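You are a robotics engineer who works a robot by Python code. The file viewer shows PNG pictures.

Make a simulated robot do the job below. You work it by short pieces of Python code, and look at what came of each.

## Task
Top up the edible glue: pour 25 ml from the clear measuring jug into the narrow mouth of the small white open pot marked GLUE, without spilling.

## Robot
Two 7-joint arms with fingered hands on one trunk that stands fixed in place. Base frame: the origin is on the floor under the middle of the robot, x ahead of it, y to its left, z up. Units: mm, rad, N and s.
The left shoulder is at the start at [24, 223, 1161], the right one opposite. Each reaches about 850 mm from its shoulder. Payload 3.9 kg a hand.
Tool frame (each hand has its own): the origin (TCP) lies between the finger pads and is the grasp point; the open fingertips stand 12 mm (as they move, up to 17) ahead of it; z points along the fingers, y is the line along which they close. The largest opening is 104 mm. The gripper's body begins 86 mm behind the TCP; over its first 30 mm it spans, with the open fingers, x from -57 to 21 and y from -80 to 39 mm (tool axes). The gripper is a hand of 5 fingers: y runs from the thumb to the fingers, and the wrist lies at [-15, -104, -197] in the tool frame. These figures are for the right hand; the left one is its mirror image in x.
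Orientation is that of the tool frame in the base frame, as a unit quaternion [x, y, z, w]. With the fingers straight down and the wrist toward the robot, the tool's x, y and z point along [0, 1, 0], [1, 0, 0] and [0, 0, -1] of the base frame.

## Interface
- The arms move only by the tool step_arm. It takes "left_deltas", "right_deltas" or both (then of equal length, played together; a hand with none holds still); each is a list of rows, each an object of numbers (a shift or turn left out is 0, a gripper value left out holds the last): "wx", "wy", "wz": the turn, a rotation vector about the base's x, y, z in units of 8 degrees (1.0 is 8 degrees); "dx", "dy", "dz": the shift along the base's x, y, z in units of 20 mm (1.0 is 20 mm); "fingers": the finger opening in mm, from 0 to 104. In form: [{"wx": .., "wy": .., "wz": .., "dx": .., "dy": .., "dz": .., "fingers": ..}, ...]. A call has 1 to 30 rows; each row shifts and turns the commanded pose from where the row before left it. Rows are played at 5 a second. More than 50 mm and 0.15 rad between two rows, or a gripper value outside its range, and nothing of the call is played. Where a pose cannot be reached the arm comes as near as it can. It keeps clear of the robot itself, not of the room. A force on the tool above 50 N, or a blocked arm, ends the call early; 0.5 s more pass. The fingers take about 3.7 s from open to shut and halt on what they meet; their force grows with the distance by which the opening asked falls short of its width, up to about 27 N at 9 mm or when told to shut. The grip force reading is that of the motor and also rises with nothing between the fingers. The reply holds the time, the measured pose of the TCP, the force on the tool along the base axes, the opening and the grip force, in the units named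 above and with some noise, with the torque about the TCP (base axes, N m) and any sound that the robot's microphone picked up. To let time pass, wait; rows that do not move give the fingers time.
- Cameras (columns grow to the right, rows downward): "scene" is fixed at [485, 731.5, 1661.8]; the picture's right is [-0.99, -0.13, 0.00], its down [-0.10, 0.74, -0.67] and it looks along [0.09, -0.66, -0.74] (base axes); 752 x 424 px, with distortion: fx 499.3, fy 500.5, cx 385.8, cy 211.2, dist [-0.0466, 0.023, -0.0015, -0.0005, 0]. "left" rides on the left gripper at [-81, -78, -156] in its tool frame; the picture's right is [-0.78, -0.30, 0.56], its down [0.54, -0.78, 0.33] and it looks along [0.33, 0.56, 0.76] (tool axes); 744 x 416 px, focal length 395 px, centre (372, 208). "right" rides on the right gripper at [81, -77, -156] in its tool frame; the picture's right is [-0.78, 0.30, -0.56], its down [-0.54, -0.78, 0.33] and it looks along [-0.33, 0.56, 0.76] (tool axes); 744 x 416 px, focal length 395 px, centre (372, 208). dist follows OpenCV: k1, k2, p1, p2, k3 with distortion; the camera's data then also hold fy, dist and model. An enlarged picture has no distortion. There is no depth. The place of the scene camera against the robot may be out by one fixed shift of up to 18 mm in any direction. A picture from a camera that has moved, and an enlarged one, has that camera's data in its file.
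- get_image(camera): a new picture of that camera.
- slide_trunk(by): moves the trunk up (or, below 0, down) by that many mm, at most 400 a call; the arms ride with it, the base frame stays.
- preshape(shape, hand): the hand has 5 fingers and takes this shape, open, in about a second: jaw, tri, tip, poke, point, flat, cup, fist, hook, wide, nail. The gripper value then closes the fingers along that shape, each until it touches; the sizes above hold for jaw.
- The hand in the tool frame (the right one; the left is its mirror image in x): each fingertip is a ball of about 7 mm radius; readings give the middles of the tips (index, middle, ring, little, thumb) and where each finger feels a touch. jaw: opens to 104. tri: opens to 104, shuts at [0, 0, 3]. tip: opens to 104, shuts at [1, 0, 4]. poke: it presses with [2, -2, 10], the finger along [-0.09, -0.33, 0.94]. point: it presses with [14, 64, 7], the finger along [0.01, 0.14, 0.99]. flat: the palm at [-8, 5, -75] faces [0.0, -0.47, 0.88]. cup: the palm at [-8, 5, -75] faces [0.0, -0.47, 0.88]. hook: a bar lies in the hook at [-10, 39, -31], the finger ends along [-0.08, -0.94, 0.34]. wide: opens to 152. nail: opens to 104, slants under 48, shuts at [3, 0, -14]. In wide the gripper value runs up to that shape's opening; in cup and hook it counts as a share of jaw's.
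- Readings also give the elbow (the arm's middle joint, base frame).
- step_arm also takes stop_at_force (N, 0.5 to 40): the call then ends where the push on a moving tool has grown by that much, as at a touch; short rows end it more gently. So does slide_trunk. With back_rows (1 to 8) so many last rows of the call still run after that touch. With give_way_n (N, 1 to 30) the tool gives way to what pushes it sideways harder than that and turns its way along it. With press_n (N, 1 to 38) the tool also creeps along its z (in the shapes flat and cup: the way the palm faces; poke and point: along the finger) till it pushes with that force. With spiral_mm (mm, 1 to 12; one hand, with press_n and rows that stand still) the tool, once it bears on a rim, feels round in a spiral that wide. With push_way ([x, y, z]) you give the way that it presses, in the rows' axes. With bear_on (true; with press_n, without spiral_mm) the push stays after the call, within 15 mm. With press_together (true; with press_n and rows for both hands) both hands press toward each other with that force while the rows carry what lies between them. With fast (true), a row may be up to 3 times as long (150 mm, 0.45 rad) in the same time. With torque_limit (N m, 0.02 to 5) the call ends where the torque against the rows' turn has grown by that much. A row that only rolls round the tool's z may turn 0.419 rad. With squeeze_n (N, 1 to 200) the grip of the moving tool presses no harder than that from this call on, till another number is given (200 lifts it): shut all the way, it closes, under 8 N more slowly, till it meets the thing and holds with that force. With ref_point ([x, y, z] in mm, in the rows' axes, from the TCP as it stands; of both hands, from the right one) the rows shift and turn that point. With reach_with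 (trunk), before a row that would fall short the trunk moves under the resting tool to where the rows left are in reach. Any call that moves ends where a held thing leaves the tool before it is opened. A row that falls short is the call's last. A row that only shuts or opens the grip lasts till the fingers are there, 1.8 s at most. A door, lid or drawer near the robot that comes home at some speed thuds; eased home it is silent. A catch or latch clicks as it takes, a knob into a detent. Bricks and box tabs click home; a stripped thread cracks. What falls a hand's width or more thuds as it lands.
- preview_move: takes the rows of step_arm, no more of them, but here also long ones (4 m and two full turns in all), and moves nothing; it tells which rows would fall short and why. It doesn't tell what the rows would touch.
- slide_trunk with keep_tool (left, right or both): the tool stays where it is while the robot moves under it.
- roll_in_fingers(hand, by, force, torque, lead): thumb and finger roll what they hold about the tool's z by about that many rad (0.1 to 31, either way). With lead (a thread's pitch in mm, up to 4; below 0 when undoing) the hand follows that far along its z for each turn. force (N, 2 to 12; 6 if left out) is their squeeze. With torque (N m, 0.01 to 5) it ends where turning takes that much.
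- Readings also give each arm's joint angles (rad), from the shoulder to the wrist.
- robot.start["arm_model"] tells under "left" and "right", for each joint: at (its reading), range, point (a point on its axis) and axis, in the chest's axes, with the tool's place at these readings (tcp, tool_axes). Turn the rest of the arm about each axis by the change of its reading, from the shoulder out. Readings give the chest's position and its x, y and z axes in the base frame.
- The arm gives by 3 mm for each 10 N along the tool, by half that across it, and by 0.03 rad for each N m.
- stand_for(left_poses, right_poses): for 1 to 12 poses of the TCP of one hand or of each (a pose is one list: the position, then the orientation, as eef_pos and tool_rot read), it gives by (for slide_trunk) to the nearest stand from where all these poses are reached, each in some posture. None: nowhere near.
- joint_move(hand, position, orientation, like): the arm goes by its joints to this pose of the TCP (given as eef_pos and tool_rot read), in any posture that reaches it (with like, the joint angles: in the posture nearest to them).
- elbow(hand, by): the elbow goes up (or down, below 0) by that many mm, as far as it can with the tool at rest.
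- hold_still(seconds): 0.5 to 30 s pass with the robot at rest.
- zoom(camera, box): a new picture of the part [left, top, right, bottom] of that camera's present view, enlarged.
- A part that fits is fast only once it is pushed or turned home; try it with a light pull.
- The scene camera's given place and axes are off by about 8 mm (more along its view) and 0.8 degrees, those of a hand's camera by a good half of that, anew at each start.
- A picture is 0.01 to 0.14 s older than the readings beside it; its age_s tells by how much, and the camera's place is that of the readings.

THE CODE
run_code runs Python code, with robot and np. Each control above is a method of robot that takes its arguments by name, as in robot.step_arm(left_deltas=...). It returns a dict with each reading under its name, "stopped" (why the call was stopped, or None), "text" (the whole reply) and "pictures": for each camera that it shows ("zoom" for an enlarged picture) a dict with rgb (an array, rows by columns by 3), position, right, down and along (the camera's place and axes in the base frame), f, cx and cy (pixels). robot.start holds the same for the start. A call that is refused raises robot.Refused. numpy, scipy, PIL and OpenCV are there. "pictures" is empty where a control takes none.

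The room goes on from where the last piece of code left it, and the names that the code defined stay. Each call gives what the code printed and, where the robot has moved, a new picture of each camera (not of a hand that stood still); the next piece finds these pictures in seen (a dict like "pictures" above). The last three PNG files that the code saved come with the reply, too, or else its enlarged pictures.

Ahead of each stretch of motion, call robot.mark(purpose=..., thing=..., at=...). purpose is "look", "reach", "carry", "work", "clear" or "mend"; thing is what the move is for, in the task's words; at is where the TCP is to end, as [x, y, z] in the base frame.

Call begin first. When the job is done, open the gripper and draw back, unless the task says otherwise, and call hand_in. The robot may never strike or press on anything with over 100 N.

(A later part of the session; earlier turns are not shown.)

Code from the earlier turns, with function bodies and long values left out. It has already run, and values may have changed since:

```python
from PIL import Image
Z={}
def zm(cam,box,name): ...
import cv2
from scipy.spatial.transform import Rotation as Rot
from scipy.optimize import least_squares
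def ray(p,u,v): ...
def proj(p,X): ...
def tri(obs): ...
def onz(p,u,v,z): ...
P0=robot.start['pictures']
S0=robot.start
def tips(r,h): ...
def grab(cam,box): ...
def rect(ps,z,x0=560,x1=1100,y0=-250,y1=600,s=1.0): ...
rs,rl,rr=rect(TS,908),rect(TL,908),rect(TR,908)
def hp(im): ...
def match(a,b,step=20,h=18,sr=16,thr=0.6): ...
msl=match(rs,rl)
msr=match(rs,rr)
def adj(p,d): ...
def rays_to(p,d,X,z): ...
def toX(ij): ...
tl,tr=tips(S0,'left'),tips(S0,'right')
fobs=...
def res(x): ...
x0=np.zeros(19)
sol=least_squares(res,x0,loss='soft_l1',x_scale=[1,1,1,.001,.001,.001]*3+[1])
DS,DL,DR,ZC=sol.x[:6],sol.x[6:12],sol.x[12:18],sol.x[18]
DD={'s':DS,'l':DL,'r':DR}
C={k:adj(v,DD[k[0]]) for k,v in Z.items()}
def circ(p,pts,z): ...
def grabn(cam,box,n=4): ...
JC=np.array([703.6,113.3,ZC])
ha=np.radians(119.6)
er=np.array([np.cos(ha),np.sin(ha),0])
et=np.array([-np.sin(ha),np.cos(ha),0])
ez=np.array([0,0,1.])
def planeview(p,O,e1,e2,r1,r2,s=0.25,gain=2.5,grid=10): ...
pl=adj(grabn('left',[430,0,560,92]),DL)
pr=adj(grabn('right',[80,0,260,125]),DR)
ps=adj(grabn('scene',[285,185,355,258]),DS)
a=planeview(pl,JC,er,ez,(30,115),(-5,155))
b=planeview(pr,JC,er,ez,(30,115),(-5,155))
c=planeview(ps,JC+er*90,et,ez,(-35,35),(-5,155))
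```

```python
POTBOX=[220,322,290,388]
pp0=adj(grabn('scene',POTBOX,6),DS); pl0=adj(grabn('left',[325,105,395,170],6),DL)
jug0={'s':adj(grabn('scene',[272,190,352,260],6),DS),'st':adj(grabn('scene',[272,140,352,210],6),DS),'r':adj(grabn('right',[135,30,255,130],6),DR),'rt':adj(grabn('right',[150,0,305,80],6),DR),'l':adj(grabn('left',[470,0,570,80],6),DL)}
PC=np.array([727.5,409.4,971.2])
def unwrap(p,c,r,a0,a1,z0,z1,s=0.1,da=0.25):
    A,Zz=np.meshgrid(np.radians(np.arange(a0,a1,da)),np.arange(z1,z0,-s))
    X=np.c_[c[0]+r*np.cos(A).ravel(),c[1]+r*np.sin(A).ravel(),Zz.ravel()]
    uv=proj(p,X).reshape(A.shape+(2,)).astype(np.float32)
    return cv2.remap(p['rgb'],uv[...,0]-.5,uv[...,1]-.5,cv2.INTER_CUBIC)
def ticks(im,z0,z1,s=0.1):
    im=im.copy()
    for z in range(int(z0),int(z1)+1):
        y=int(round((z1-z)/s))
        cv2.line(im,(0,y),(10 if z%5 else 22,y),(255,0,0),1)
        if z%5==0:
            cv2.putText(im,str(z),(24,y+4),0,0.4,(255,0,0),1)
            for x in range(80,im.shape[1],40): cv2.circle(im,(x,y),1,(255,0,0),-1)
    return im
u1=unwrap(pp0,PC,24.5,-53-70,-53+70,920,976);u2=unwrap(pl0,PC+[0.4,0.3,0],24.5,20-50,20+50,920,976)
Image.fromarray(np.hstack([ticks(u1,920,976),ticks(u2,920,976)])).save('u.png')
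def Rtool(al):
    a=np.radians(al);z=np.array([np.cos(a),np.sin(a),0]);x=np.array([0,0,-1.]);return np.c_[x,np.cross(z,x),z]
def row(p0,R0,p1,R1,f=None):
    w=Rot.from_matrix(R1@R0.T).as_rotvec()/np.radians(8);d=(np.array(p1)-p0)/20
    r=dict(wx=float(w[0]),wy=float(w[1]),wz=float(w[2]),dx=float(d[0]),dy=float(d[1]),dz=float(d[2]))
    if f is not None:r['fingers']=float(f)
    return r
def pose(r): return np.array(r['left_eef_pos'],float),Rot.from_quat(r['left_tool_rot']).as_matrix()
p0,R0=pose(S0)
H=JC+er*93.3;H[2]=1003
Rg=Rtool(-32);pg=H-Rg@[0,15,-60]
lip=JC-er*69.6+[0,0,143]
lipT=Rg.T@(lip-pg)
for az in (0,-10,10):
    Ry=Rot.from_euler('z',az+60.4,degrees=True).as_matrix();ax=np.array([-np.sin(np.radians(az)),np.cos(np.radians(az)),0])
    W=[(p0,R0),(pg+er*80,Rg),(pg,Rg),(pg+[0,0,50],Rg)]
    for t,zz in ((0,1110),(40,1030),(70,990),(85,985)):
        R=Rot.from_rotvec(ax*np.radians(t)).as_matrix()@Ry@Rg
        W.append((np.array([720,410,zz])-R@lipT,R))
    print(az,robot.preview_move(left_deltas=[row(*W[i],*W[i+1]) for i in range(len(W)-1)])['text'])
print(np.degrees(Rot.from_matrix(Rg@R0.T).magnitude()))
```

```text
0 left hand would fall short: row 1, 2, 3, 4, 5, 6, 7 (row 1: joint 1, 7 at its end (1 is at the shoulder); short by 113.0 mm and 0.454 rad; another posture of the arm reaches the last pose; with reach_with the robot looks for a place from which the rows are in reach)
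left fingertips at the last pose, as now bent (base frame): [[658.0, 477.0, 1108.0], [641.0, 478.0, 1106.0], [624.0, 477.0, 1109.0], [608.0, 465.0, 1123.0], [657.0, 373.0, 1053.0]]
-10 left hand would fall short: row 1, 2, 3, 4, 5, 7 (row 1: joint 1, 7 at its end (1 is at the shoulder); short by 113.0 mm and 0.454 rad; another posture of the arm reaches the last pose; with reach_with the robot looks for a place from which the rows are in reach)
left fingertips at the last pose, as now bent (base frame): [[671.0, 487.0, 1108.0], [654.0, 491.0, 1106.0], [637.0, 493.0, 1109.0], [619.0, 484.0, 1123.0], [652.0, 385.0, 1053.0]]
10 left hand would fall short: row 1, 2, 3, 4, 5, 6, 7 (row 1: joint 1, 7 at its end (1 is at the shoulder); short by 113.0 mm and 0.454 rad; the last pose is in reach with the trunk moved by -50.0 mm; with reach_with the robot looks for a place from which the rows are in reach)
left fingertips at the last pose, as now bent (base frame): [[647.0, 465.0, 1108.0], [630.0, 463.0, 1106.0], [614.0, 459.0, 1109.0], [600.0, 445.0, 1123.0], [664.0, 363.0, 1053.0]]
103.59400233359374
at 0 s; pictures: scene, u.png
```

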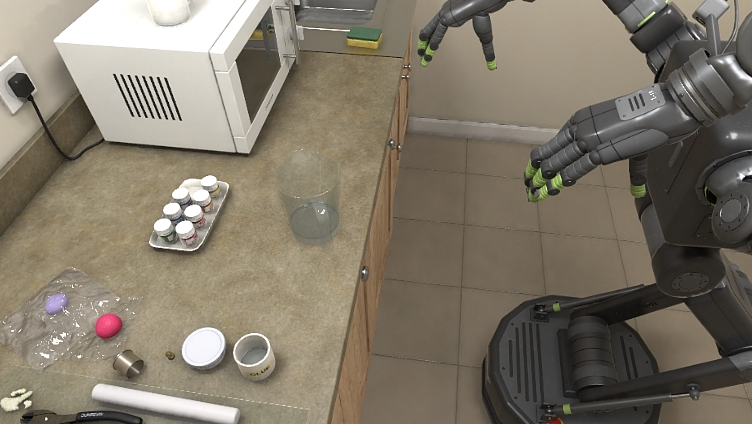

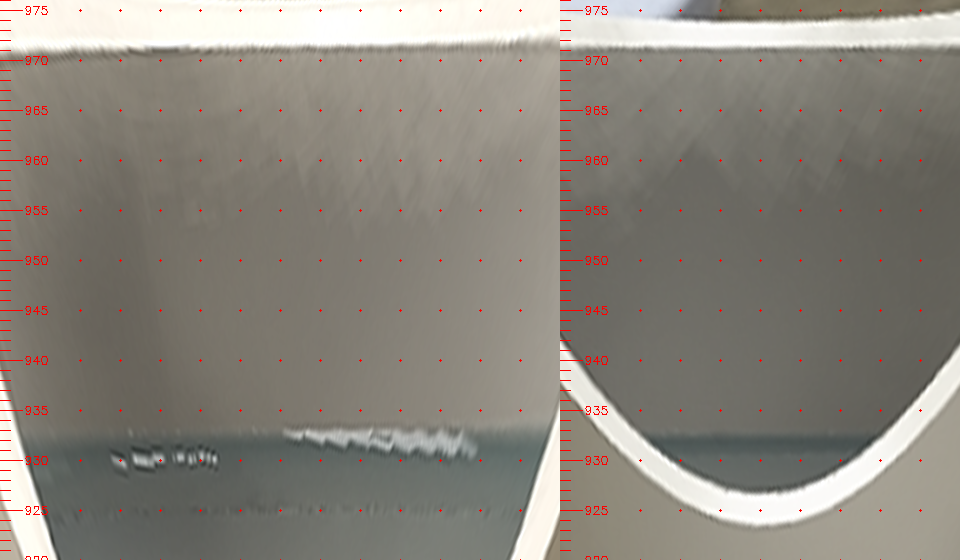

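```python
AM=S0['arm_model']['left'];QA=np.array(AM['at']);QR=np.array(AM['range']);PT=np.array(AM['point']);AX=np.array(AM['axis']);AX/=np.linalg.norm(AX,axis=1)[:,None]
CH=(np.array(S0['chest position']),np.array(S0['chest axes']).T)
def rotm(a,t):
    K=np.array([[0,-a[2],a[1]],[a[2],0,-a[0]],[-a[1],a[0],0]]);return np.eye(3)+np.sin(t)*K+(1-np.cos(t))*K@K
def fk(q,ch=None):
    ch=ch or CH
    R=ch[1].copy();t=ch[0].copy();pts=[];axs=[]
    for i in range(7):
        pts.append(R@PT[i]+t);axs.append(R@AX[i])
        Ri=rotm(AX[i],q[i]-QA[i]);t=t+R@(PT[i]-Ri@PT[i]);R=R@Ri
    return R@np.array(AM['tcp'])+t,R@np.array(AM['tool_axes']).T,np.array(pts),np.array(axs)
def ik(p,R,q0,ch=None,n=100,lim=True):
    q=np.array(q0,float)
    for _ in range(n):
        pc,Rc,pts,axs=fk(q,ch)
        e=np.r_[(p-pc)/300,Rot.from_matrix(R@Rc.T).as_rotvec()]
        if np.linalg.norm(e)<1e-4:break
        J=np.vstack([np.cross(axs,pc-pts).T/300,axs.T])
        dq=J.T@np.linalg.solve(J@J.T+1e-4*np.eye(6),e)
        q+=dq*min(1,0.3/abs(dq).max())
        if lim:q=np.clip(q,QR[:,0],QR[:,1])
    return q,np.linalg.norm(e)
q0=np.array(S0['left_joint angles']);print(fk(q0)[0],fk(q0)[2].round())
rng=np.random.default_rng(0)
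def sols(p,R,n=150,ch=None):
    out=[]
    for _ in range(n):
        q,e=ik(p,R,rng.uniform(QR[:,0],QR[:,1]),ch,60)
        if e<1e-3 and all(abs(q-o).max()>0.3 for o in out):out.append(q)
    out.sort(key=lambda q:(q[5]>0,fk(q,ch)[2][3][2]))
    for q in out:print(q.round(2),'elbow',fk(q,ch)[2][3].round(),'wrist',fk(q,ch)[2][5].round(),'margin',np.minimum(q-QR[:,0],QR[:,1]-q).min().round(2))
    return out
print('pre');a=sols(pg+er*80,Rg)
print('grasp');a=sols(pg,Rg)
az=0;Ry=Rot.from_euler('z',az+60.4,degrees=True).as_matrix()
R=Rot.from_rotvec([0,np.radians(78),0]).as_matrix()@Ry@Rg
print('pour');a=sols(np.array([720,410,985])-R@lipT,R)
```

```text
[ 311.94014115  304.65384855 1274.78704738] [[  24.  153. 1162.]
 [  24.  223. 1162.]
 [  11.  306. 1213.]
 [  -7.  493. 1346.]
 [  64.  446. 1396.]
 [ 207.  320. 1472.]
 [ 240.  320. 1428.]]
pre
[ 0.43 -0.08  0.12  1.69 -0.01 -0.48  1.46] elbow [164. 198. 866.] wrist [438. 235. 988.] margin 0.32
[ 0.43  0.19 -0.15  1.69 -0.3  -0.53  2.06] elbow [163. 281. 870.] wrist [438. 235. 988.] margin 0.59
[ 0.53 -0.4   0.47  1.69  0.33 -0.54  0.73] elbow [180. 103. 899.] wrist [438. 235. 988.] margin 0.0
[ 0.71  0.68 -0.82  1.69 -0.53 -0.79  2.96] elbow [197. 417. 961.] wrist [438. 235. 988.] margin 0.04
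[ 1.01  0.81 -1.28  1.69 -0.51 -0.93 -3.  ] elbow [ 225.  446. 1030.] wrist [438. 235. 988.] margin 0.0
[ 1.55  0.77 -2.04  1.69 -0.39 -1.11 -2.57] elbow [ 270.  439. 1136.] wrist [438. 235. 988.] margin 0.43
[ 1.75  0.66 -2.35  1.69 -0.31 -1.18 -2.37] elbow [ 291.  414. 1184.] wrist [438. 235. 988.] margin 0.21
[ 0.43  0.16 -0.12  1.69  2.86  0.52 -1.13] elbow [162. 274. 869.] wrist [438. 235. 988.] margin 0.0
[ 0.49  0.39 -0.36  1.69  2.7   0.61 -0.69] elbow [171. 340. 893.] wrist [438. 235. 988.] margin 0.16
[ 0.53 -0.4   0.47  1.69 -2.81  0.54 -2.41] elbow [181. 103. 900.] wrist [438. 236. 988.] margin 0.0
[ 0.75  0.7  -0.88  1.69  2.61  0.81 -0.13] elbow [201. 423. 972.] wrist [438. 235. 988.] margin 0.25
[ 1.07  0.82 -1.35  1.69  2.64  0.95  0.18] elbow [ 229.  448. 1041.] wrist [438. 235. 988.] margin 0.22
[ 1.29  0.83 -1.66  1.69  2.68  1.03  0.36] elbow [ 247.  450. 1083.] wrist [438. 235. 988.] margin 0.18
[ 1.61  0.75 -2.12  1.69  2.76  1.13  0.62] elbow [ 275.  434. 1148.] wrist [438. 235. 988.] margin 0.1
grasp
[ 0.53 -0.19  0.04  1.5  -0.35 -0.41  1.7 ] elbow [192. 161. 887.] wrist [478. 166. 988.] margin 0.21
[ 0.6   0.17 -0.4   1.5  -0.6  -0.61  2.45] elbow [210. 272. 896.] wrist [478. 166. 988.] margin 0.55
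[ 0.57 -0.39  0.28  1.5  -0.04 -0.37  1.14] elbow [193. 104. 907.] wrist [478. 166. 988.] margin 0.01
[ 0.87  0.49 -0.97  1.5  -0.57 -0.86  3.  ] elbow [249. 363. 968.] wrist [478. 166. 988.] margin 0.0
[ 1.12  0.59 -1.38  1.5  -0.48 -0.99 -3.  ] elbow [ 276.  388. 1031.] wrist [478. 166. 988.] margin 0.0
[ 1.49  0.56 -1.93  1.5  -0.32 -1.12 -2.65] elbow [ 308.  381. 1117.] wrist [478. 166. 988.] margin 0.35
[ 1.71  0.44 -2.31  1.5  -0.18 -1.18 -2.38] elbow [ 327.  349. 1177.] wrist [478. 166. 988.] margin 0.25
[ 0.54 -0.24  0.1   1.5   2.86  0.39 -1.58] elbow [192. 146. 891.] wrist [478. 166. 988.] margin 0.0
[ 0.69  0.34 -0.63  1.5   2.53  0.72 -0.42] elbow [225. 320. 921.] wrist [478. 166. 988.] margin 0.33
[ 0.86  0.49 -0.95  1.5   2.57  0.85 -0.15] elbow [248. 362. 966.] wrist [478. 166. 988.] margin 0.29
[ 1.47  0.57 -1.9   1.5   2.81  1.11  0.47] elbow [ 307.  383. 1112.] wrist [478. 166. 988.] margin 0.05
pour
[ 1.22 -0.04  0.14  0.95 -1.28 -1.62  1.23] elbow [ 334.  214. 1053.] wrist [ 602.  240. 1192.] margin 0.36
[ 1.27 -0.19  0.48  0.95 -1.6  -1.45  1.21] elbow [ 334.  170. 1068.] wrist [ 602.  240. 1192.] margin 0.21
[ 1.27  0.25 -0.48  0.95 -0.65 -1.88  1.41] elbow [ 331.  296. 1069.] wrist [ 602.  240. 1192.] margin 0.13
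[ 1.47 -0.38  1.1   0.95 -2.18 -1.17  1.3 ] elbow [ 333.  118. 1125.] wrist [ 602.  240. 1192.] margin 0.02
[ 1.51  0.46 -1.19  0.95  0.09 -1.97  1.75] elbow [ 326.  350. 1135.] wrist [ 602.  240. 1192.] margin 0.04
[ 1.76  0.48 -1.77  0.95  0.63 -1.89  1.99] elbow [ 322.  356. 1199.] wrist [ 602.  240. 1192.] margin 0.12
[ 1.89  0.43 -2.08  0.95  0.91 -1.79  2.09] elbow [ 321.  345. 1233.] wrist [ 602.  240. 1192.] margin 0.21
[ 1.96 -0.33  2.28  0.95  2.86 -1.    1.83] elbow [ 326.  132. 1255.] wrist [ 602.  240. 1192.] margin 0.0
[ 2.05 -0.23  2.57  0.95  2.53 -1.06  1.98] elbow [ 324.  159. 1280.] wrist [ 602.  240. 1192.] margin 0.0
[ 1.22 -0.05  0.17  0.95  1.84  1.61 -1.92] elbow [ 334.  210. 1054.] wrist [ 602.  240. 1192.] margin 0.35
[ 1.26  0.22 -0.41  0.95  2.43  1.86 -1.76] elbow [ 331.  288. 1065.] wrist [ 602.  240. 1192.] margin 0.15
[ 1.27 -0.19  0.47  0.95  1.55  1.45 -1.94] elbow [ 334.  171. 1068.] wrist [ 602.  240. 1192.] margin 0.22
[ 1.37  0.37 -0.82  0.95  2.86  1.96 -1.57] elbow [ 328.  329. 1098.] wrist [ 602.  240. 1192.] margin 0.0
[ 1.39 -0.34  0.9   0.95  1.15  1.25 -1.89] elbow [ 334.  130. 1104.] wrist [ 602.  240. 1192.] margin 0.07
[ 1.59  0.48 -1.38  0.95 -2.86  1.96 -1.31] elbow [ 324.  356. 1157.] wrist [ 602.  240. 1192.] margin 0.0
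[ 1.75  0.48 -1.75  0.95 -2.52  1.89 -1.16] elbow [ 322.  356. 1197.] wrist [ 602.  240. 1192.] margin 0.12
[ 1.85 -0.39  1.99  0.95  0.05  0.98 -1.46] elbow [ 328.  115. 1225.] wrist [ 602.  240. 1192.] margin 0.01
[ 1.88  0.43 -2.07  0.95 -2.24  1.79 -1.06] elbow [ 321.  345. 1232.] wrist [ 602.  240. 1192.] margin 0.21
[ 2.    0.35 -2.41  0.95 -1.94  1.66 -0.98] elbow [ 320.  322. 1265.] wrist [ 602.  240. 1192.] margin 0.16
[ 2.05 -0.23  2.57  0.95 -0.62  1.06 -1.16] elbow [ 324.  159. 1280.] wrist [ 602.  240. 1192.] margin 0.0
at 0 s; pictures: none, as the robot has not moved
```

```python
ppre=pg+er*100+[0,0,10]
for seed in ([0.43,0.19,-0.15,1.69,-0.3,-0.53,2.06],[0.49,0.39,-0.36,1.69,-0.44,-0.61,2.45]):
    qpre,e=ik(ppre,Rg,seed);print(qpre.round(2),e,ppre)
    for s in np.linspace(0,1,11):
        p,R,pts,_=fk(q0+(qpre-q0)*s)
        print(round(s,1),p.round(),'knuckle',(p+R@[10,70,-30]).round(),'elbow',pts[3].round(),'wrist',pts[5].round())
```

```text
[ 0.42  0.25 -0.14  1.74 -0.24 -0.56  2.06] 1.1249982183442557e-05 [ 651.055134    236.85749258 1013.        ]
0.0 [ 312.  305. 1275.] knuckle [ 382.  315. 1305.] elbow [  -7.  493. 1346.] wrist [ 207.  320. 1472.]
0.1 [ 365.  351. 1270.] knuckle [ 426.  378. 1307.] elbow [   7.  524. 1292.] wrist [ 226.  379. 1443.]
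0.2 [ 413.  396. 1254.] knuckle [ 464.  438. 1293.] elbow [  22.  543. 1235.] wrist [ 248.  428. 1401.]
0.3 [ 458.  434. 1227.] knuckle [ 497.  489. 1263.] elbow [  40.  551. 1175.] wrist [ 273.  463. 1348.]
0.4 [ 499.  461. 1190.] knuckle [ 528.  525. 1221.] elbow [  59.  546. 1115.] wrist [ 300.  483. 1289.]
0.5 [ 536.  472. 1147.] knuckle [ 556.  542. 1171.] elbow [  79.  529. 1057.] wrist [ 327.  485. 1225.]
0.6 [ 570.  463. 1103.] knuckle [ 582.  537. 1119.] elbow [  98.  501. 1004.] wrist [ 355.  470. 1163.]
0.7 [ 599.  434. 1062.] knuckle [ 607.  510. 1071.] elbow [117. 463. 958.] wrist [ 380.  437. 1106.]
0.8 [ 624.  385. 1031.] knuckle [ 630.  462. 1033.] elbow [133. 415. 919.] wrist [ 402.  388. 1057.]
0.9 [ 642.  318. 1014.] knuckle [ 650.  395. 1009.] elbow [147. 361. 891.] wrist [ 418.  325. 1020.]
1.0 [ 651.  237. 1013.] knuckle [ 663.  312. 1003.] elbow [157. 301. 872.] wrist [429. 253. 998.]
[ 0.47  0.45 -0.35  1.74 -0.38 -0.63  2.44] 9.960055521723437e-06 [ 651.055134    236.85749258 1013.        ]
0.0 [ 312.  305. 1275.] knuckle [ 382.  315. 1305.] elbow [  -7.  493. 1346.] wrist [ 207.  320. 1472.]
0.1 [ 366.  356. 1268.] knuckle [ 426.  386. 1305.] elbow [   4.  521. 1298.] wrist [ 228.  377. 1443.]
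0.2 [ 415.  406. 1250.] knuckle [ 462.  452. 1288.] elbow [  18.  540. 1246.] wrist [ 251.  424. 1401.]
0.3 [ 459.  448. 1221.] knuckle [ 494.  507. 1255.] elbow [  35.  550. 1193.] wrist [ 277.  458. 1350.]
0.4 [ 499.  477. 1183.] knuckle [ 522.  545. 1212.] elbow [  53.  549. 1139.] wrist [ 304.  476. 1292.]
0.5 [ 536.  489. 1140.] knuckle [ 548.  561. 1162.] elbow [  72.  539. 1087.] wrist [ 332.  479. 1231.]
0.6 [ 570.  480. 1098.] knuckle [ 575.  555. 1112.] elbow [  92.  519. 1037.] wrist [ 359.  463. 1170.]
0.7 [ 600.  450. 1059.] knuckle [ 602.  526. 1067.] elbow [112. 490. 993.] wrist [ 384.  431. 1113.]
0.8 [ 626.  397. 1030.] knuckle [ 627.  474. 1032.] elbow [131. 453. 954.] wrist [ 405.  384. 1063.]
0.9 [ 644.  325. 1014.] knuckle [ 648.  402. 1009.] elbow [148. 409. 922.] wrist [ 420.  324. 1024.]
1.0 [ 651.  237. 1013.] knuckle [ 663.  312. 1003.] elbow [163. 360. 898.] wrist [429. 253. 998.]
at 0 s; pictures: none, as the robot has not moved
```

```python
robot.mark(purpose='reach',thing='handle of the clear measuring jug',at=[float(v) for v in pg.round()])
r=robot.preshape(shape='hook',hand='left');print(r['text'])
zm('scene',[500,60,720,230],'s_hook')
```

```text
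time_s: 1.6
left_eef_pos: [311.3, 306.4, 1273.1]
left_tool_rot: [0.707, 0.707, -0.001, 0.0]
left_wrist_force: [-0.6, 0.8, 0.7]
left_moment: [0.0, 0.0, -0.01]
left_finger_gap: 39.9
left_grip_force: 0.0
left_shape: hook
left_fingertips: [[-8.1, 33.4, -16.0], [10.1, 37.8, -10.1], [28.1, 34.4, -14.5], [47.6, 24.3, -27.9], [-48.1, 48.8, -42.3]]
left_joint angles: [0.309, 2.138, 0.557, 2.007, 2.089, -1.443, 0.67]
left_elbow: [-6.2, 491.2, 1345.0]
right_eef_pos: [461.5, -55.2, 1201.5]
right_tool_rot: [0.707, 0.708, -0.001, 0.001]
right_wrist_force: [-1.0, 0.2, -0.3]
right_moment: [0.02, -0.03, -0.03]
right_finger_gap: 103.6
right_grip_force: 0.1
right_shape: jaw
right_fingertips: [[5.5, 57.7, 4.0], [-11.4, 59.1, 3.8], [-28.2, 59.6, -0.3], [-44.2, 56.9, -18.8], [0.6, -59.3, 2.1]]
right_joint angles: [2.232, 0.471, -1.562, 1.74, -1.6, 1.569, -1.873]
right_elbow: [270.3, -356.0, 1333.7]
trunk travel left (down, up): [-277.0, 114.0]
chest position: [-15.4, 1.2, 1163.4]
chest axes: [[0.9988, -0.0001, -0.0486], [0.0, 1.0, -0.0011], [0.0486, 0.0011, 0.9988]]
s_hook {'position': array([ 485. ,  731.5, 1661.8]), 'right': array([-0.9916, -0.129 ,  0.    ]), 'down': array([-0.0957,  0.736 , -0.6702]), 'along': array([ 0.0864, -0.6646, -0.7421]), 'f': 1215.9, 'cx': -178.4, 'cy': 373.1, 'age_s': 0.112, 'rgb': (421, 752, 3)}
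at 2 s; pictures: scene, left, s_hook.png
```

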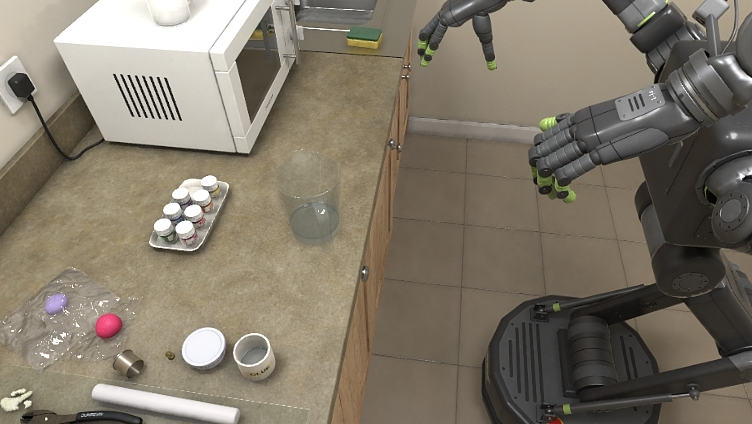

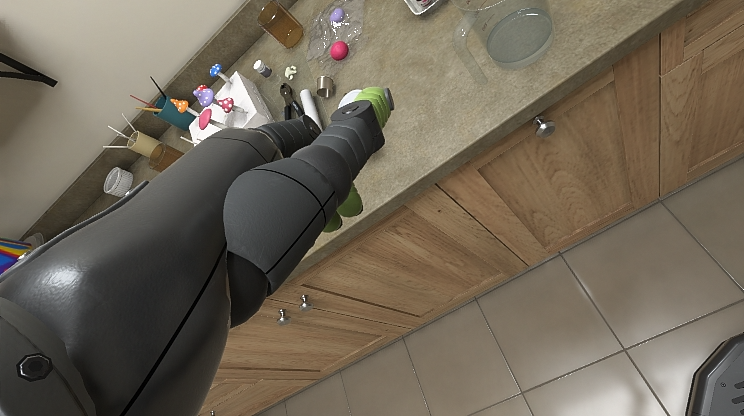

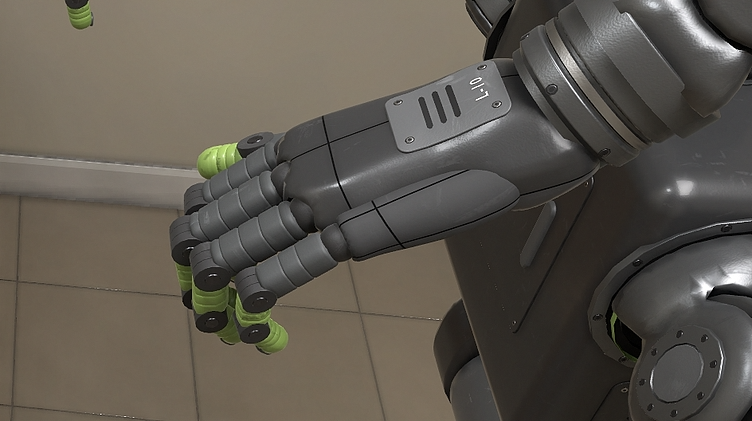

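```python
Shook=r
pg[2]=1019
ppre=pg+er*90+[0,0,6]
qpre,e=ik(ppre,Rg,[0.44,0.3,-0.2,1.72,-0.3,-0.57,2.15])
r=robot.joint_move(hand='left',position=[float(v) for v in ppre],orientation=[float(v) for v in Rot.from_matrix(Rg).as_quat()],like=[float(v) for v in qpre])
print(r['text'])
zm('scene',[260,135,460,300],'s_pre')
zm('right',[0,0,260,140],'r_pre')
```

```text
time_s: 5.9
left_eef_pos: [656.9, 228.0, 1024.5]
left_tool_rot: [0.194, 0.679, -0.194, 0.681]
left_wrist_force: [0.1, -0.1, 0.1]
left_moment: [0.0, -0.01, -0.01]
left_finger_gap: 39.9
left_grip_force: 0.1
left_shape: hook
left_fingertips: [[-8.4, 32.9, -16.0], [9.7, 36.9, -10.2], [28.4, 31.4, -14.9], [46.0, 22.1, -30.7], [-48.7, 48.3, -41.4]]
left_joint angles: [0.948, 0.829, -1.133, 1.749, 2.688, 0.911, 0.012]
left_elbow: [215.0, 451.1, 1022.7]
right_eef_pos: [464.1, -56.2, 1200.8]
right_tool_rot: [0.707, 0.708, -0.001, 0.0]
right_wrist_force: [-0.9, -0.2, -0.3]
right_moment: [0.01, -0.03, 0.01]
right_finger_gap: 103.6
right_grip_force: 0.1
right_shape: jaw
right_fingertips: [[5.5, 57.7, 4.0], [-11.4, 59.1, 3.8], [-28.2, 59.6, -0.3], [-44.2, 56.9, -18.8], [0.6, -59.3, 2.1]]
right_joint angles: [2.234, 0.473, -1.562, 1.745, -1.6, 1.569, -1.871]
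right_elbow: [269.3, -354.5, 1337.0]
trunk travel left (down, up): [-277.0, 114.0]
chest position: [-14.1, 0.5, 1161.9]
chest axes: [[0.9987, -0.0001, -0.05], [0.0, 1.0, -0.0008], [0.05, 0.0008, 0.9987]]
s_pre {'position': array([ 485. ,  731.5, 1661.8]), 'right': array([-0.9916, -0.129 ,  0.    ]), 'down': array([-0.0957,  0.736 , -0.6702]), 'along': array([ 0.0864, -0.6646, -0.7421]), 'f': 1270.8, 'cx': 441.9, 'cy': 193.9, 'age_s': 0.098, 'rgb': (421, 752, 3)}
r_pre {'position': array([ 384.8,   27.5, 1356.3]), 'right': array([ 0.2968, -0.776 ,  0.5567]), 'down': array([-0.7767, -0.5353, -0.3319]), 'along': array([ 0.5555, -0.3338, -0.7615]), 'f': 1129.4, 'cx': 1064.5, 'cy': 595.2, 'age_s': 0.052, 'rgb': (416, 744, 3)}
at 6 s; pictures: scene, left, s_pre.png, r_pre.png
```

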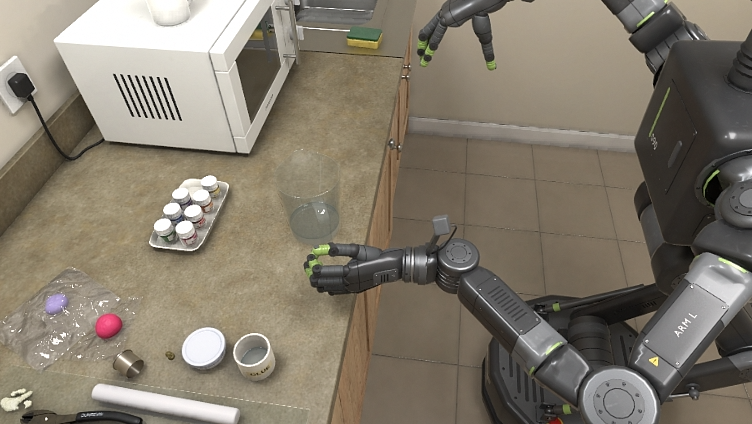

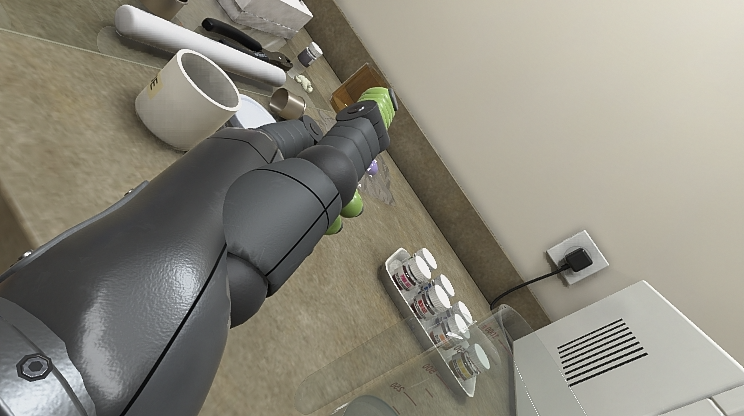

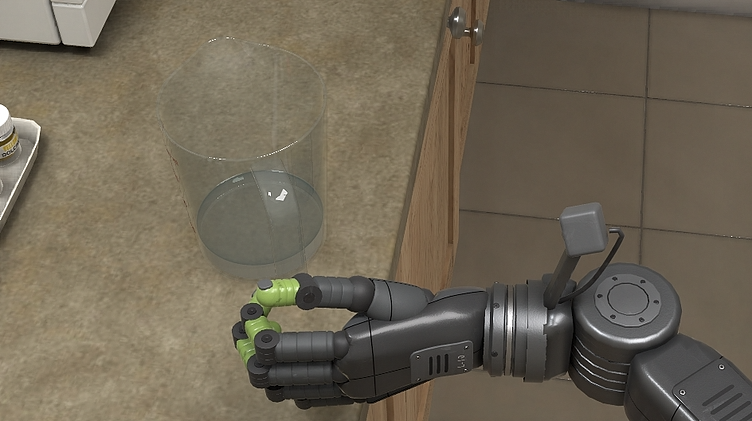

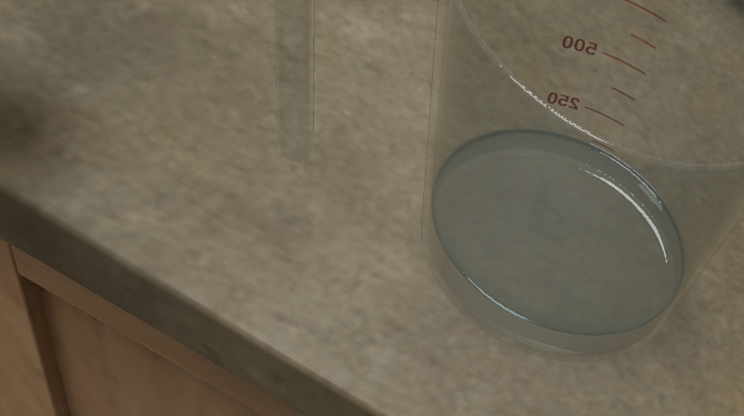

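```python
Spre=r
p1,R1=pose(r)
lipT=Rg.T@(lip-pg)
for az in (0,-10):
    Ry=Rot.from_euler('z',az+60.4,degrees=True).as_matrix();ax=np.array([-np.sin(np.radians(az)),np.cos(np.radians(az)),0])
    W=[(p1,R1),(pg,Rg),(pg+[0,0,50],Rg)]
    for t,zz in ((0,1110),(40,1060),(70,990),(85,985)):
        R=Rot.from_rotvec(ax*np.radians(t)).as_matrix()@Ry@Rg
        W.append((np.array([720,410,zz])-R@lipT,R))
    print(az,robot.preview_move(left_deltas=[row(*W[i],*W[i+1]) for i in range(len(W)-1)])['text'])
DLt=np.r_[R0.T@DL[:3],R0.T@DL[3:]]
def adjL(p,R): return adj(p,np.r_[R@DLt[:3],R@DLt[3:]])
l1pot_raw=grabn('left',[120,35,260,160],3);l1jug_raw=grabn('left',[280,285,560,416],4);s1h_raw=grabn('scene',[290,230,410,300],3)
l1pot=adjL(l1pot_raw,R1);l1jug=adjL(l1jug_raw,R1);s1h=adj(s1h_raw,DS)
def dots(p,Xs,col=(255,0,0),im=None,rad=1):
    im=p['rgb'].copy() if im is None else im
    for u,v in proj(p,np.array(Xs)):
        if abs(u)<5000 and abs(v)<5000: cv2.circle(im,(int(round(u-.5)),int(round(v-.5))),rad,col,-1)
    return im
def ring(c,r,z,n=40):
    a=np.linspace(0,2*np.pi,n,endpoint=False);return np.c_[c[0]+r*np.cos(a),c[1]+r*np.sin(a),np.full(n,z)]
Image.fromarray(dots(l1pot,np.vstack([ring(PC,27.6,971.2),ring(PC,24.5,971.2),ring(PC,27.6,919)]))).save('a.png')
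hp_=[JC+er*(92+(h-30)*0.026+s*5)+et*t*11+ez*h for h in range(30,121,10) for s,t in((1,0),(-1,0),(0,1),(0,-1))]
q=dict(l1jug);q['rgb']=np.clip((q['rgb']-110.)*2+128,0,255).astype(np.uint8)
Image.fromarray(dots(q,np.vstack([ring(JC,58.8,1060),hp_,ring(JC,48.1,938)]))).save('b.png')
Image.fromarray(dots(s1h,np.vstack([tips(r,'left'),p1+R1@[8,5,-75]]),rad=3)).save('c.png')
```

```text
0 every row is in reach
left fingertips at the last pose, as now bent (base frame): [[674.0, 447.0, 1115.0], [657.0, 453.0, 1110.0], [639.0, 446.0, 1110.0], [620.0, 431.0, 1117.0], [713.0, 448.0, 1147.0]]
-10 every row is in reach
left fingertips at the last pose, as now bent (base frame): [[681.0, 454.0, 1115.0], [665.0, 463.0, 1110.0], [646.0, 459.0, 1110.0], [625.0, 447.0, 1117.0], [719.0, 449.0, 1147.0]]
at 6 s; pictures: scene, a.png, b.png, c.png
```

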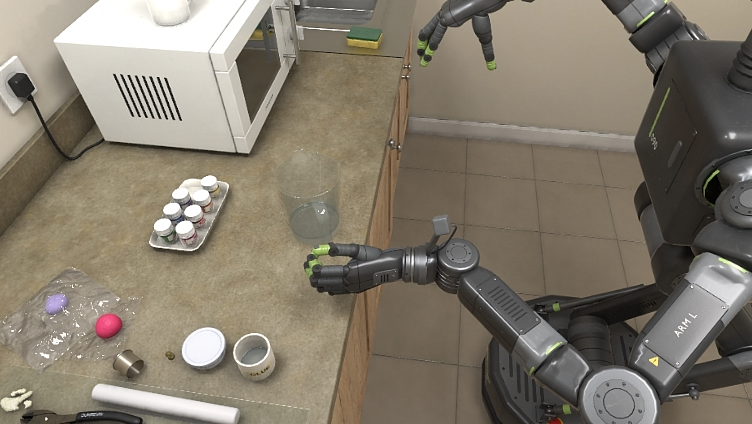

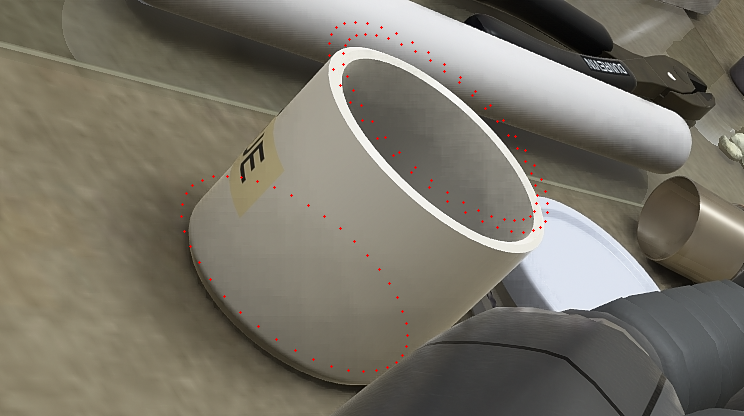

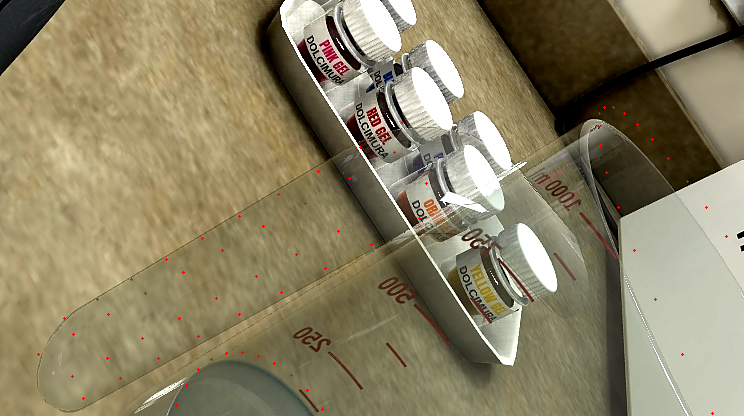

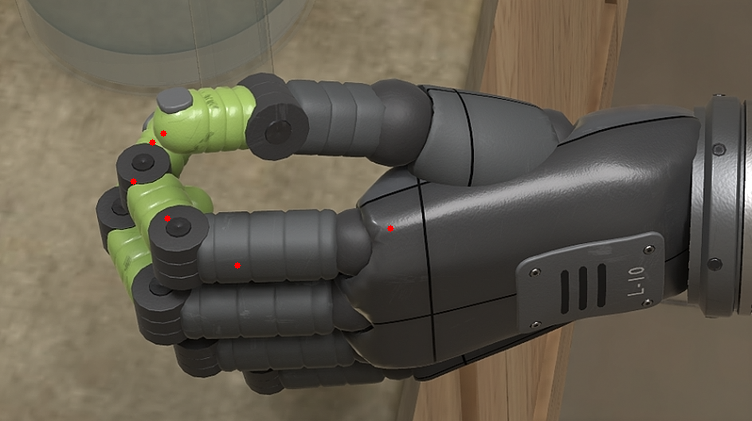

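```python
from scipy.ndimage import map_coordinates,gaussian_filter1d
TL1=[grab('left',b) for b in ([0,20,250,160],[0,130,200,250],[290,180,500,300],[220,290,440,416])]
rl1=rect(TL1,914.0)
ms1=match(rs,rl1,step=14,h=14,thr=0.65);print(len(ms1))
def rimedge(p,c,r,z,w=14,n=72):
    g=p['rgb'].astype(float).mean(2);uv=proj(p,ring(c,r,z,n));cc=uv.mean(0);out=[]
    for i in range(n):
        t=uv[(i+1)%n]-uv[i-1];nn=np.array([t[1],-t[0]]);nn/=np.linalg.norm(nn)
        if nn@(uv[i]-cc)<0:nn=-nn
        s=np.arange(-w,w,0.25);P=uv[i]+s[:,None]*nn
        v=map_coordinates(g,[P[:,1]-.5,P[:,0]-.5],order=1);d=gaussian_filter1d(v,3,order=1);k=d.argmax()
        if d[k]>2:out.append(P[k])
    return np.array(out)
e_s=rimedge(C['s_pot'],PC,24.5,971.2);e_l=rimedge(C['l_pot'],PC,24.5,971.2)
q=dict(l1pot);q['cy']+=24;q['cx']-=2
e_1=rimedge(q,PC,24.5,971.2);print(len(e_s),len(e_l),len(e_1))
l1th=grabn('left',[310,70,410,245],2)
Image.fromarray(dots(adjL(l1th,R1),tips(Spre,'left'),rad=2)).save('a.png')
l1m=grabn('left',[375,350,465,416],3);Image.fromarray(l1m['rgb']).save('b.png')
Image.fromarray(rl1).save('c.png')
```

```text
129
72 72 72
at 6 s; pictures: a.png, b.png, c.png
```

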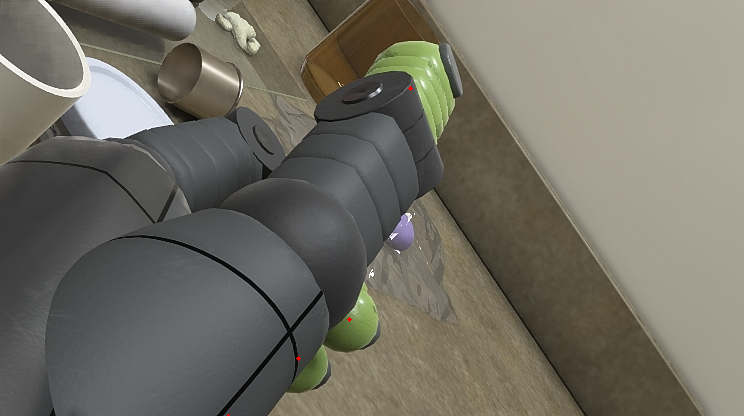

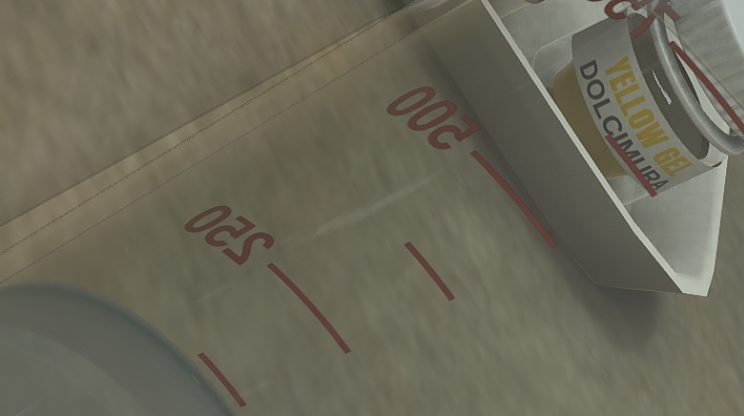

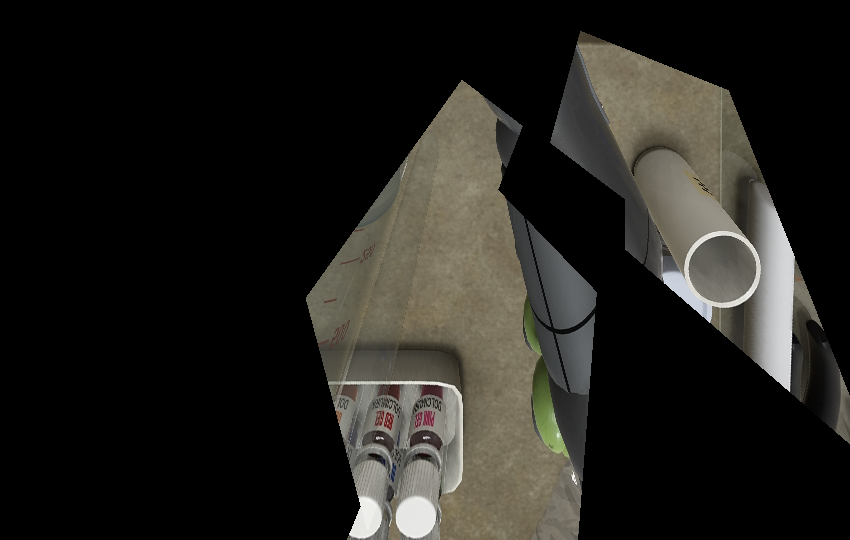

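```python
def toX2(ij,z): return np.c_[560+ij[:,0],-250+ij[:,1],np.full(len(ij),z)]
def onzN(p,uv,z):
    D=p['along']+((uv[:,0]-p['cx'])/p['f'])[:,None]*p['right']+((uv[:,1]-p['cy'])/p['f'])[:,None]*p['down']
    return p['position']+D*((z-p['position'][2])/D[:,2])[:,None]
marks=[((270,264),(403,116),(286,84)),((348,352),(445,136),(313,52)),((473,152),(422,58),(254,35)),((554,246),(467,81),None)]
fobs2=fobs
t1=tips(Spre,'left')
def cams(x):
    ds,dt,dr=x[:6],x[6:12],x[12:18]
    d0=np.r_[R0@dt[:3],R0@dt[3:]]+x[23:29];d1=np.r_[R1@dt[:3],R1@dt[3:]]+x[29:35]
    return ds,d0,d1,dr
def res2(x):
    ds,d0,d1,dr=cams(x);z=x[18];pc=x[19:23];M=x[35:].reshape(-1,3)
    r=[]
    r.append(((rays_to(P0['scene'],ds,toX(msl[:,:2]),z)-rays_to(P0['left'],d0,toX(msl[:,2:4]),z))[:,:2]/0.4).ravel())
    r.append(((rays_to(P0['scene'],ds,toX(msr[:,:2]),z)-rays_to(P0['right'],dr,toX(msr[:,2:4]),z))[:,:2]/0.4).ravel())
    r.append(((rays_to(P0['scene'],ds,toX(ms1[:,:2]),z)-rays_to(TL1[0],d1,toX2(ms1[:,2:4],914.),z))[:,:2]/0.5).ravel())
    for p,d,e in ((Z['s_pot'],ds,e_s),(Z['l_pot'],d0,e_l),(l1pot_raw,d1,e_1)):
        r.append((np.linalg.norm(onzN(adj(p,d),e,pc[2])[:,:2]-pc[:2],axis=1)-pc[3])/0.4)
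    for X,(a,b,c) in zip(M,marks):
        r.append((proj(adj(l1m,d1),X)[0]-a)/2);r.append((proj(adj(Z['r_jug'],dr),X)[0]-b)/1.5)
        if c:r.append((proj(adj(Z['l_jug'],d0),X)[0]-c)/1.5)
    for n,X,uv in fobs: r.append((proj(adj(Z[n],ds),X)[0]-uv)/8)
    r.append((proj(adj(s1h_raw,ds),t1[4])[0]-(179,122))/5)
    dt=x[6:12]
    r+= [ds[:3]/9,ds[3:]/0.009,dt[:3]/3,dt[3:]/0.006,dr[:3]/3,dr[3:]/0.006,x[23:26]/0.4,x[26:29]/0.0015,x[29:32]/0.4,x[32:35]/0.0015]
    return np.concatenate(r)
x0=np.r_[DS,DLt,DR,ZC,PC,24.5,np.zeros(12),np.ravel([tri([(adjL(l1m,R1),*a),(C['r_jug'],*b)])[0] for a,b,c in marks])]
sol2=least_squares(res2,x0,loss='cauchy',x_scale='jac')
x=sol2.x;sd=np.sqrt(np.diag(np.linalg.inv(sol2.jac.T@sol2.jac)))
print(x.round(4));print(sd.round(4));print(np.median(abs(sol2.fun)),sol2.fun[-64:].round(1))
DS,DL,DL1,DR=cams(x);DLt=x[6:12];ZC=x[18];PC=x[19:22];PR=x[22]
DD={'s':DS,'l':DL,'r':DR}
C={k:adj(v,DD[k[0]]) for k,v in Z.items()}
print('spout',tri([(C['s_jugtop'],290,63),(C['r_jug'],682,100)]))
for z in ZC+np.array([20,21,22]):
    print(z,'liq',circ(C['s_jugbot'],[(240,195),(400,70),(541,172),(375,294),(290,107),(485,258)],z),circ(C['r_jugbot'],[(191,165),(320,65),(557,262),(435,363),(280,312),(480,120)],z))
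for z in ZC+np.array([142,143,144]):
    print(z,'rim',circ(C['s_jugtop'],[(128,240),(562,210),(320,377),(170,328),(495,323),(520,128),(145,178)],z),circ(C['r_jug'],[(265,10),(310,72),(400,143),(520,180)],z))
```

```text
[ -1.8861   4.3742   6.828   -0.0074   0.0004   0.0038   0.8127  -2.4274  -1.5118  -0.0001  -0.0014   0.0031   5.7864  -3.4215  -1.9171   0.0071
  -0.0043  -0.0025 911.8698 732.7605 409.6518 966.7508  24.8043  -0.0211   0.0437   0.0143   0.0005   0.       0.0004  -0.0089  -0.0005   0.0298
   0.0002  -0.0011   0.     755.839  132.1954 948.5019 760.5279 116.5919 948.4412 757.5041 133.1303 978.8292 762.2979 117.0164 978.8409]
[1.1531 1.041  0.98   0.0008 0.0007 0.0016 0.5467 0.7277 0.5353 0.0013 0.0015 0.0015 0.7658 0.7477 0.692  0.0011 0.0007 0.0015 0.8247 0.8997 0.7706
 0.7445 0.0521 0.3804 0.4055 0.391  0.0014 0.0013 0.0014 0.3903 0.379  0.4021 0.0013 0.0017 0.0013 1.1897 0.8999 0.9344 1.172  0.9192 0.9264 1.2161
 0.9066 0.8557 1.1871 0.927  0.8451]
0.14504537565613873 [-0.1  0.1 -0.1  0.1 -0.4 -0.3  0.1 -0.1  0.   0.3 -0.1  0.1 -0.1 -0.1 -0.2 -0.   1.8 -2.5 -0.   0.   0.  -0.1 -0.2  0.2 -0.  -0.1  0.1 -0.2  0.8
 -0.3  0.1 -0.  -0.6  1.7 -0.2  0.5  0.8 -0.8  0.   0.4  0.3 -0.8 -0.5 -0.  -0.2  0.5  1.9 -1.1 -0.6  1.2 -0.7 -0.4 -0.1  0.1  0.   0.3  0.   0.3
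 -0.  -0.   0.1  0.1 -0.7  0. ]
spout (array([ 739.4,   46.8, 1056.4]), [0.0, 0.0])
931.8697957652948 liq (array([708.34, 107.88,  48.78]), np.float64(0.44)) (array([709.03, 109.81,  48.79]), np.float64(0.26))
932.8697957652948 liq (array([708.04, 108.73,  48.71]), np.float64(0.44)) (array([708.27, 109.61,  48.67]), np.float64(0.26))
933.8697957652948 liq (array([707.73, 109.58,  48.65]), np.float64(0.44)) (array([707.51, 109.4 ,  48.55]), np.float64(0.26))
1053.8697957652948 rim (array([708.72, 106.97,  59.96]), np.float64(0.32)) (array([710.1 , 111.27,  59.56]), np.float64(0.18))
1054.8697957652948 rim (array([708.35, 107.99,  59.86]), np.float64(0.32)) (array([709.03, 110.98,  59.36]), np.float64(0.18))
1055.8697957652948 rim (array([707.98, 109.02,  59.76]), np.float64(0.32)) (array([707.96, 110.69,  59.16]), np.float64(0.18))
at 6 s; pictures: none, as the robot has not moved
```

```python
JC=np.array([707.9,109.6,ZC]);ha=np.radians(118.5)
er=np.array([np.cos(ha),np.sin(ha),0]);et=np.array([-np.sin(ha),np.cos(ha),0])
a=planeview(adj(l1jug_raw,DL1),JC,er,ez,(30,115),(-5,155));b=planeview(C['r_jug'],JC,er,ez,(30,115),(-5,155));c=planeview(C['s_jugbot'],JC+er*94,et,ez,(-35,35),(-5,155))
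Image.fromarray(np.hstack([a,b,c])).save('h.png')
s1h=adj(s1h_raw,DS)
# top view of the hand in the plane of the index's upper side (tool y to the right, z up)
im=planeview(s1h,p1+R1@[-15,0,0],R1[:,1],R1[:,2],(-60,85),(-130,10),s=0.2,gain=1.5)
Image.fromarray(im).save('a.png')
for n,uv,xx in (('iPIP',(179,226),-16),('iDIP',(143,161),-15),('iMCP',(340,240),-9),('mPIP',(161,291),2),('mDIP',(122,207),3),('tIP',(278,128),-47),('tMCP',(392,122),-42)):
    X=onz(s1h,*uv,p1[2]-xx);print(n,(R1.T@(X-p1)).round(1))
pR=np.array(S0['right_eef_pos']);RR=Rot.from_quat(S0['right_tool_rot']).as_matrix()
im=planeview(adj(grabn('scene',[405,0,540,80],2),DS),np.array(Spre['right_eef_pos'])+RR@[6,0,0],RR[:,1],RR[:,2],(-85,85),(-130,15),s=0.25,gain=1.5)
Image.fromarray(im).save('b.png')
```

```text
iPIP [-16.1  54.  -43.6]
iDIP [-15.   44.6 -20.9]
iMCP [ -9.2  27.4 -74.9]
mPIP [  1.9  63.6 -44.1]
mDIP [  3.   50.6 -16.3]
tIP [-47.1  30.6 -59.7]
tMCP [-42.2   8.1 -77.8]
at 6 s; pictures: h.png, a.png, b.png
```

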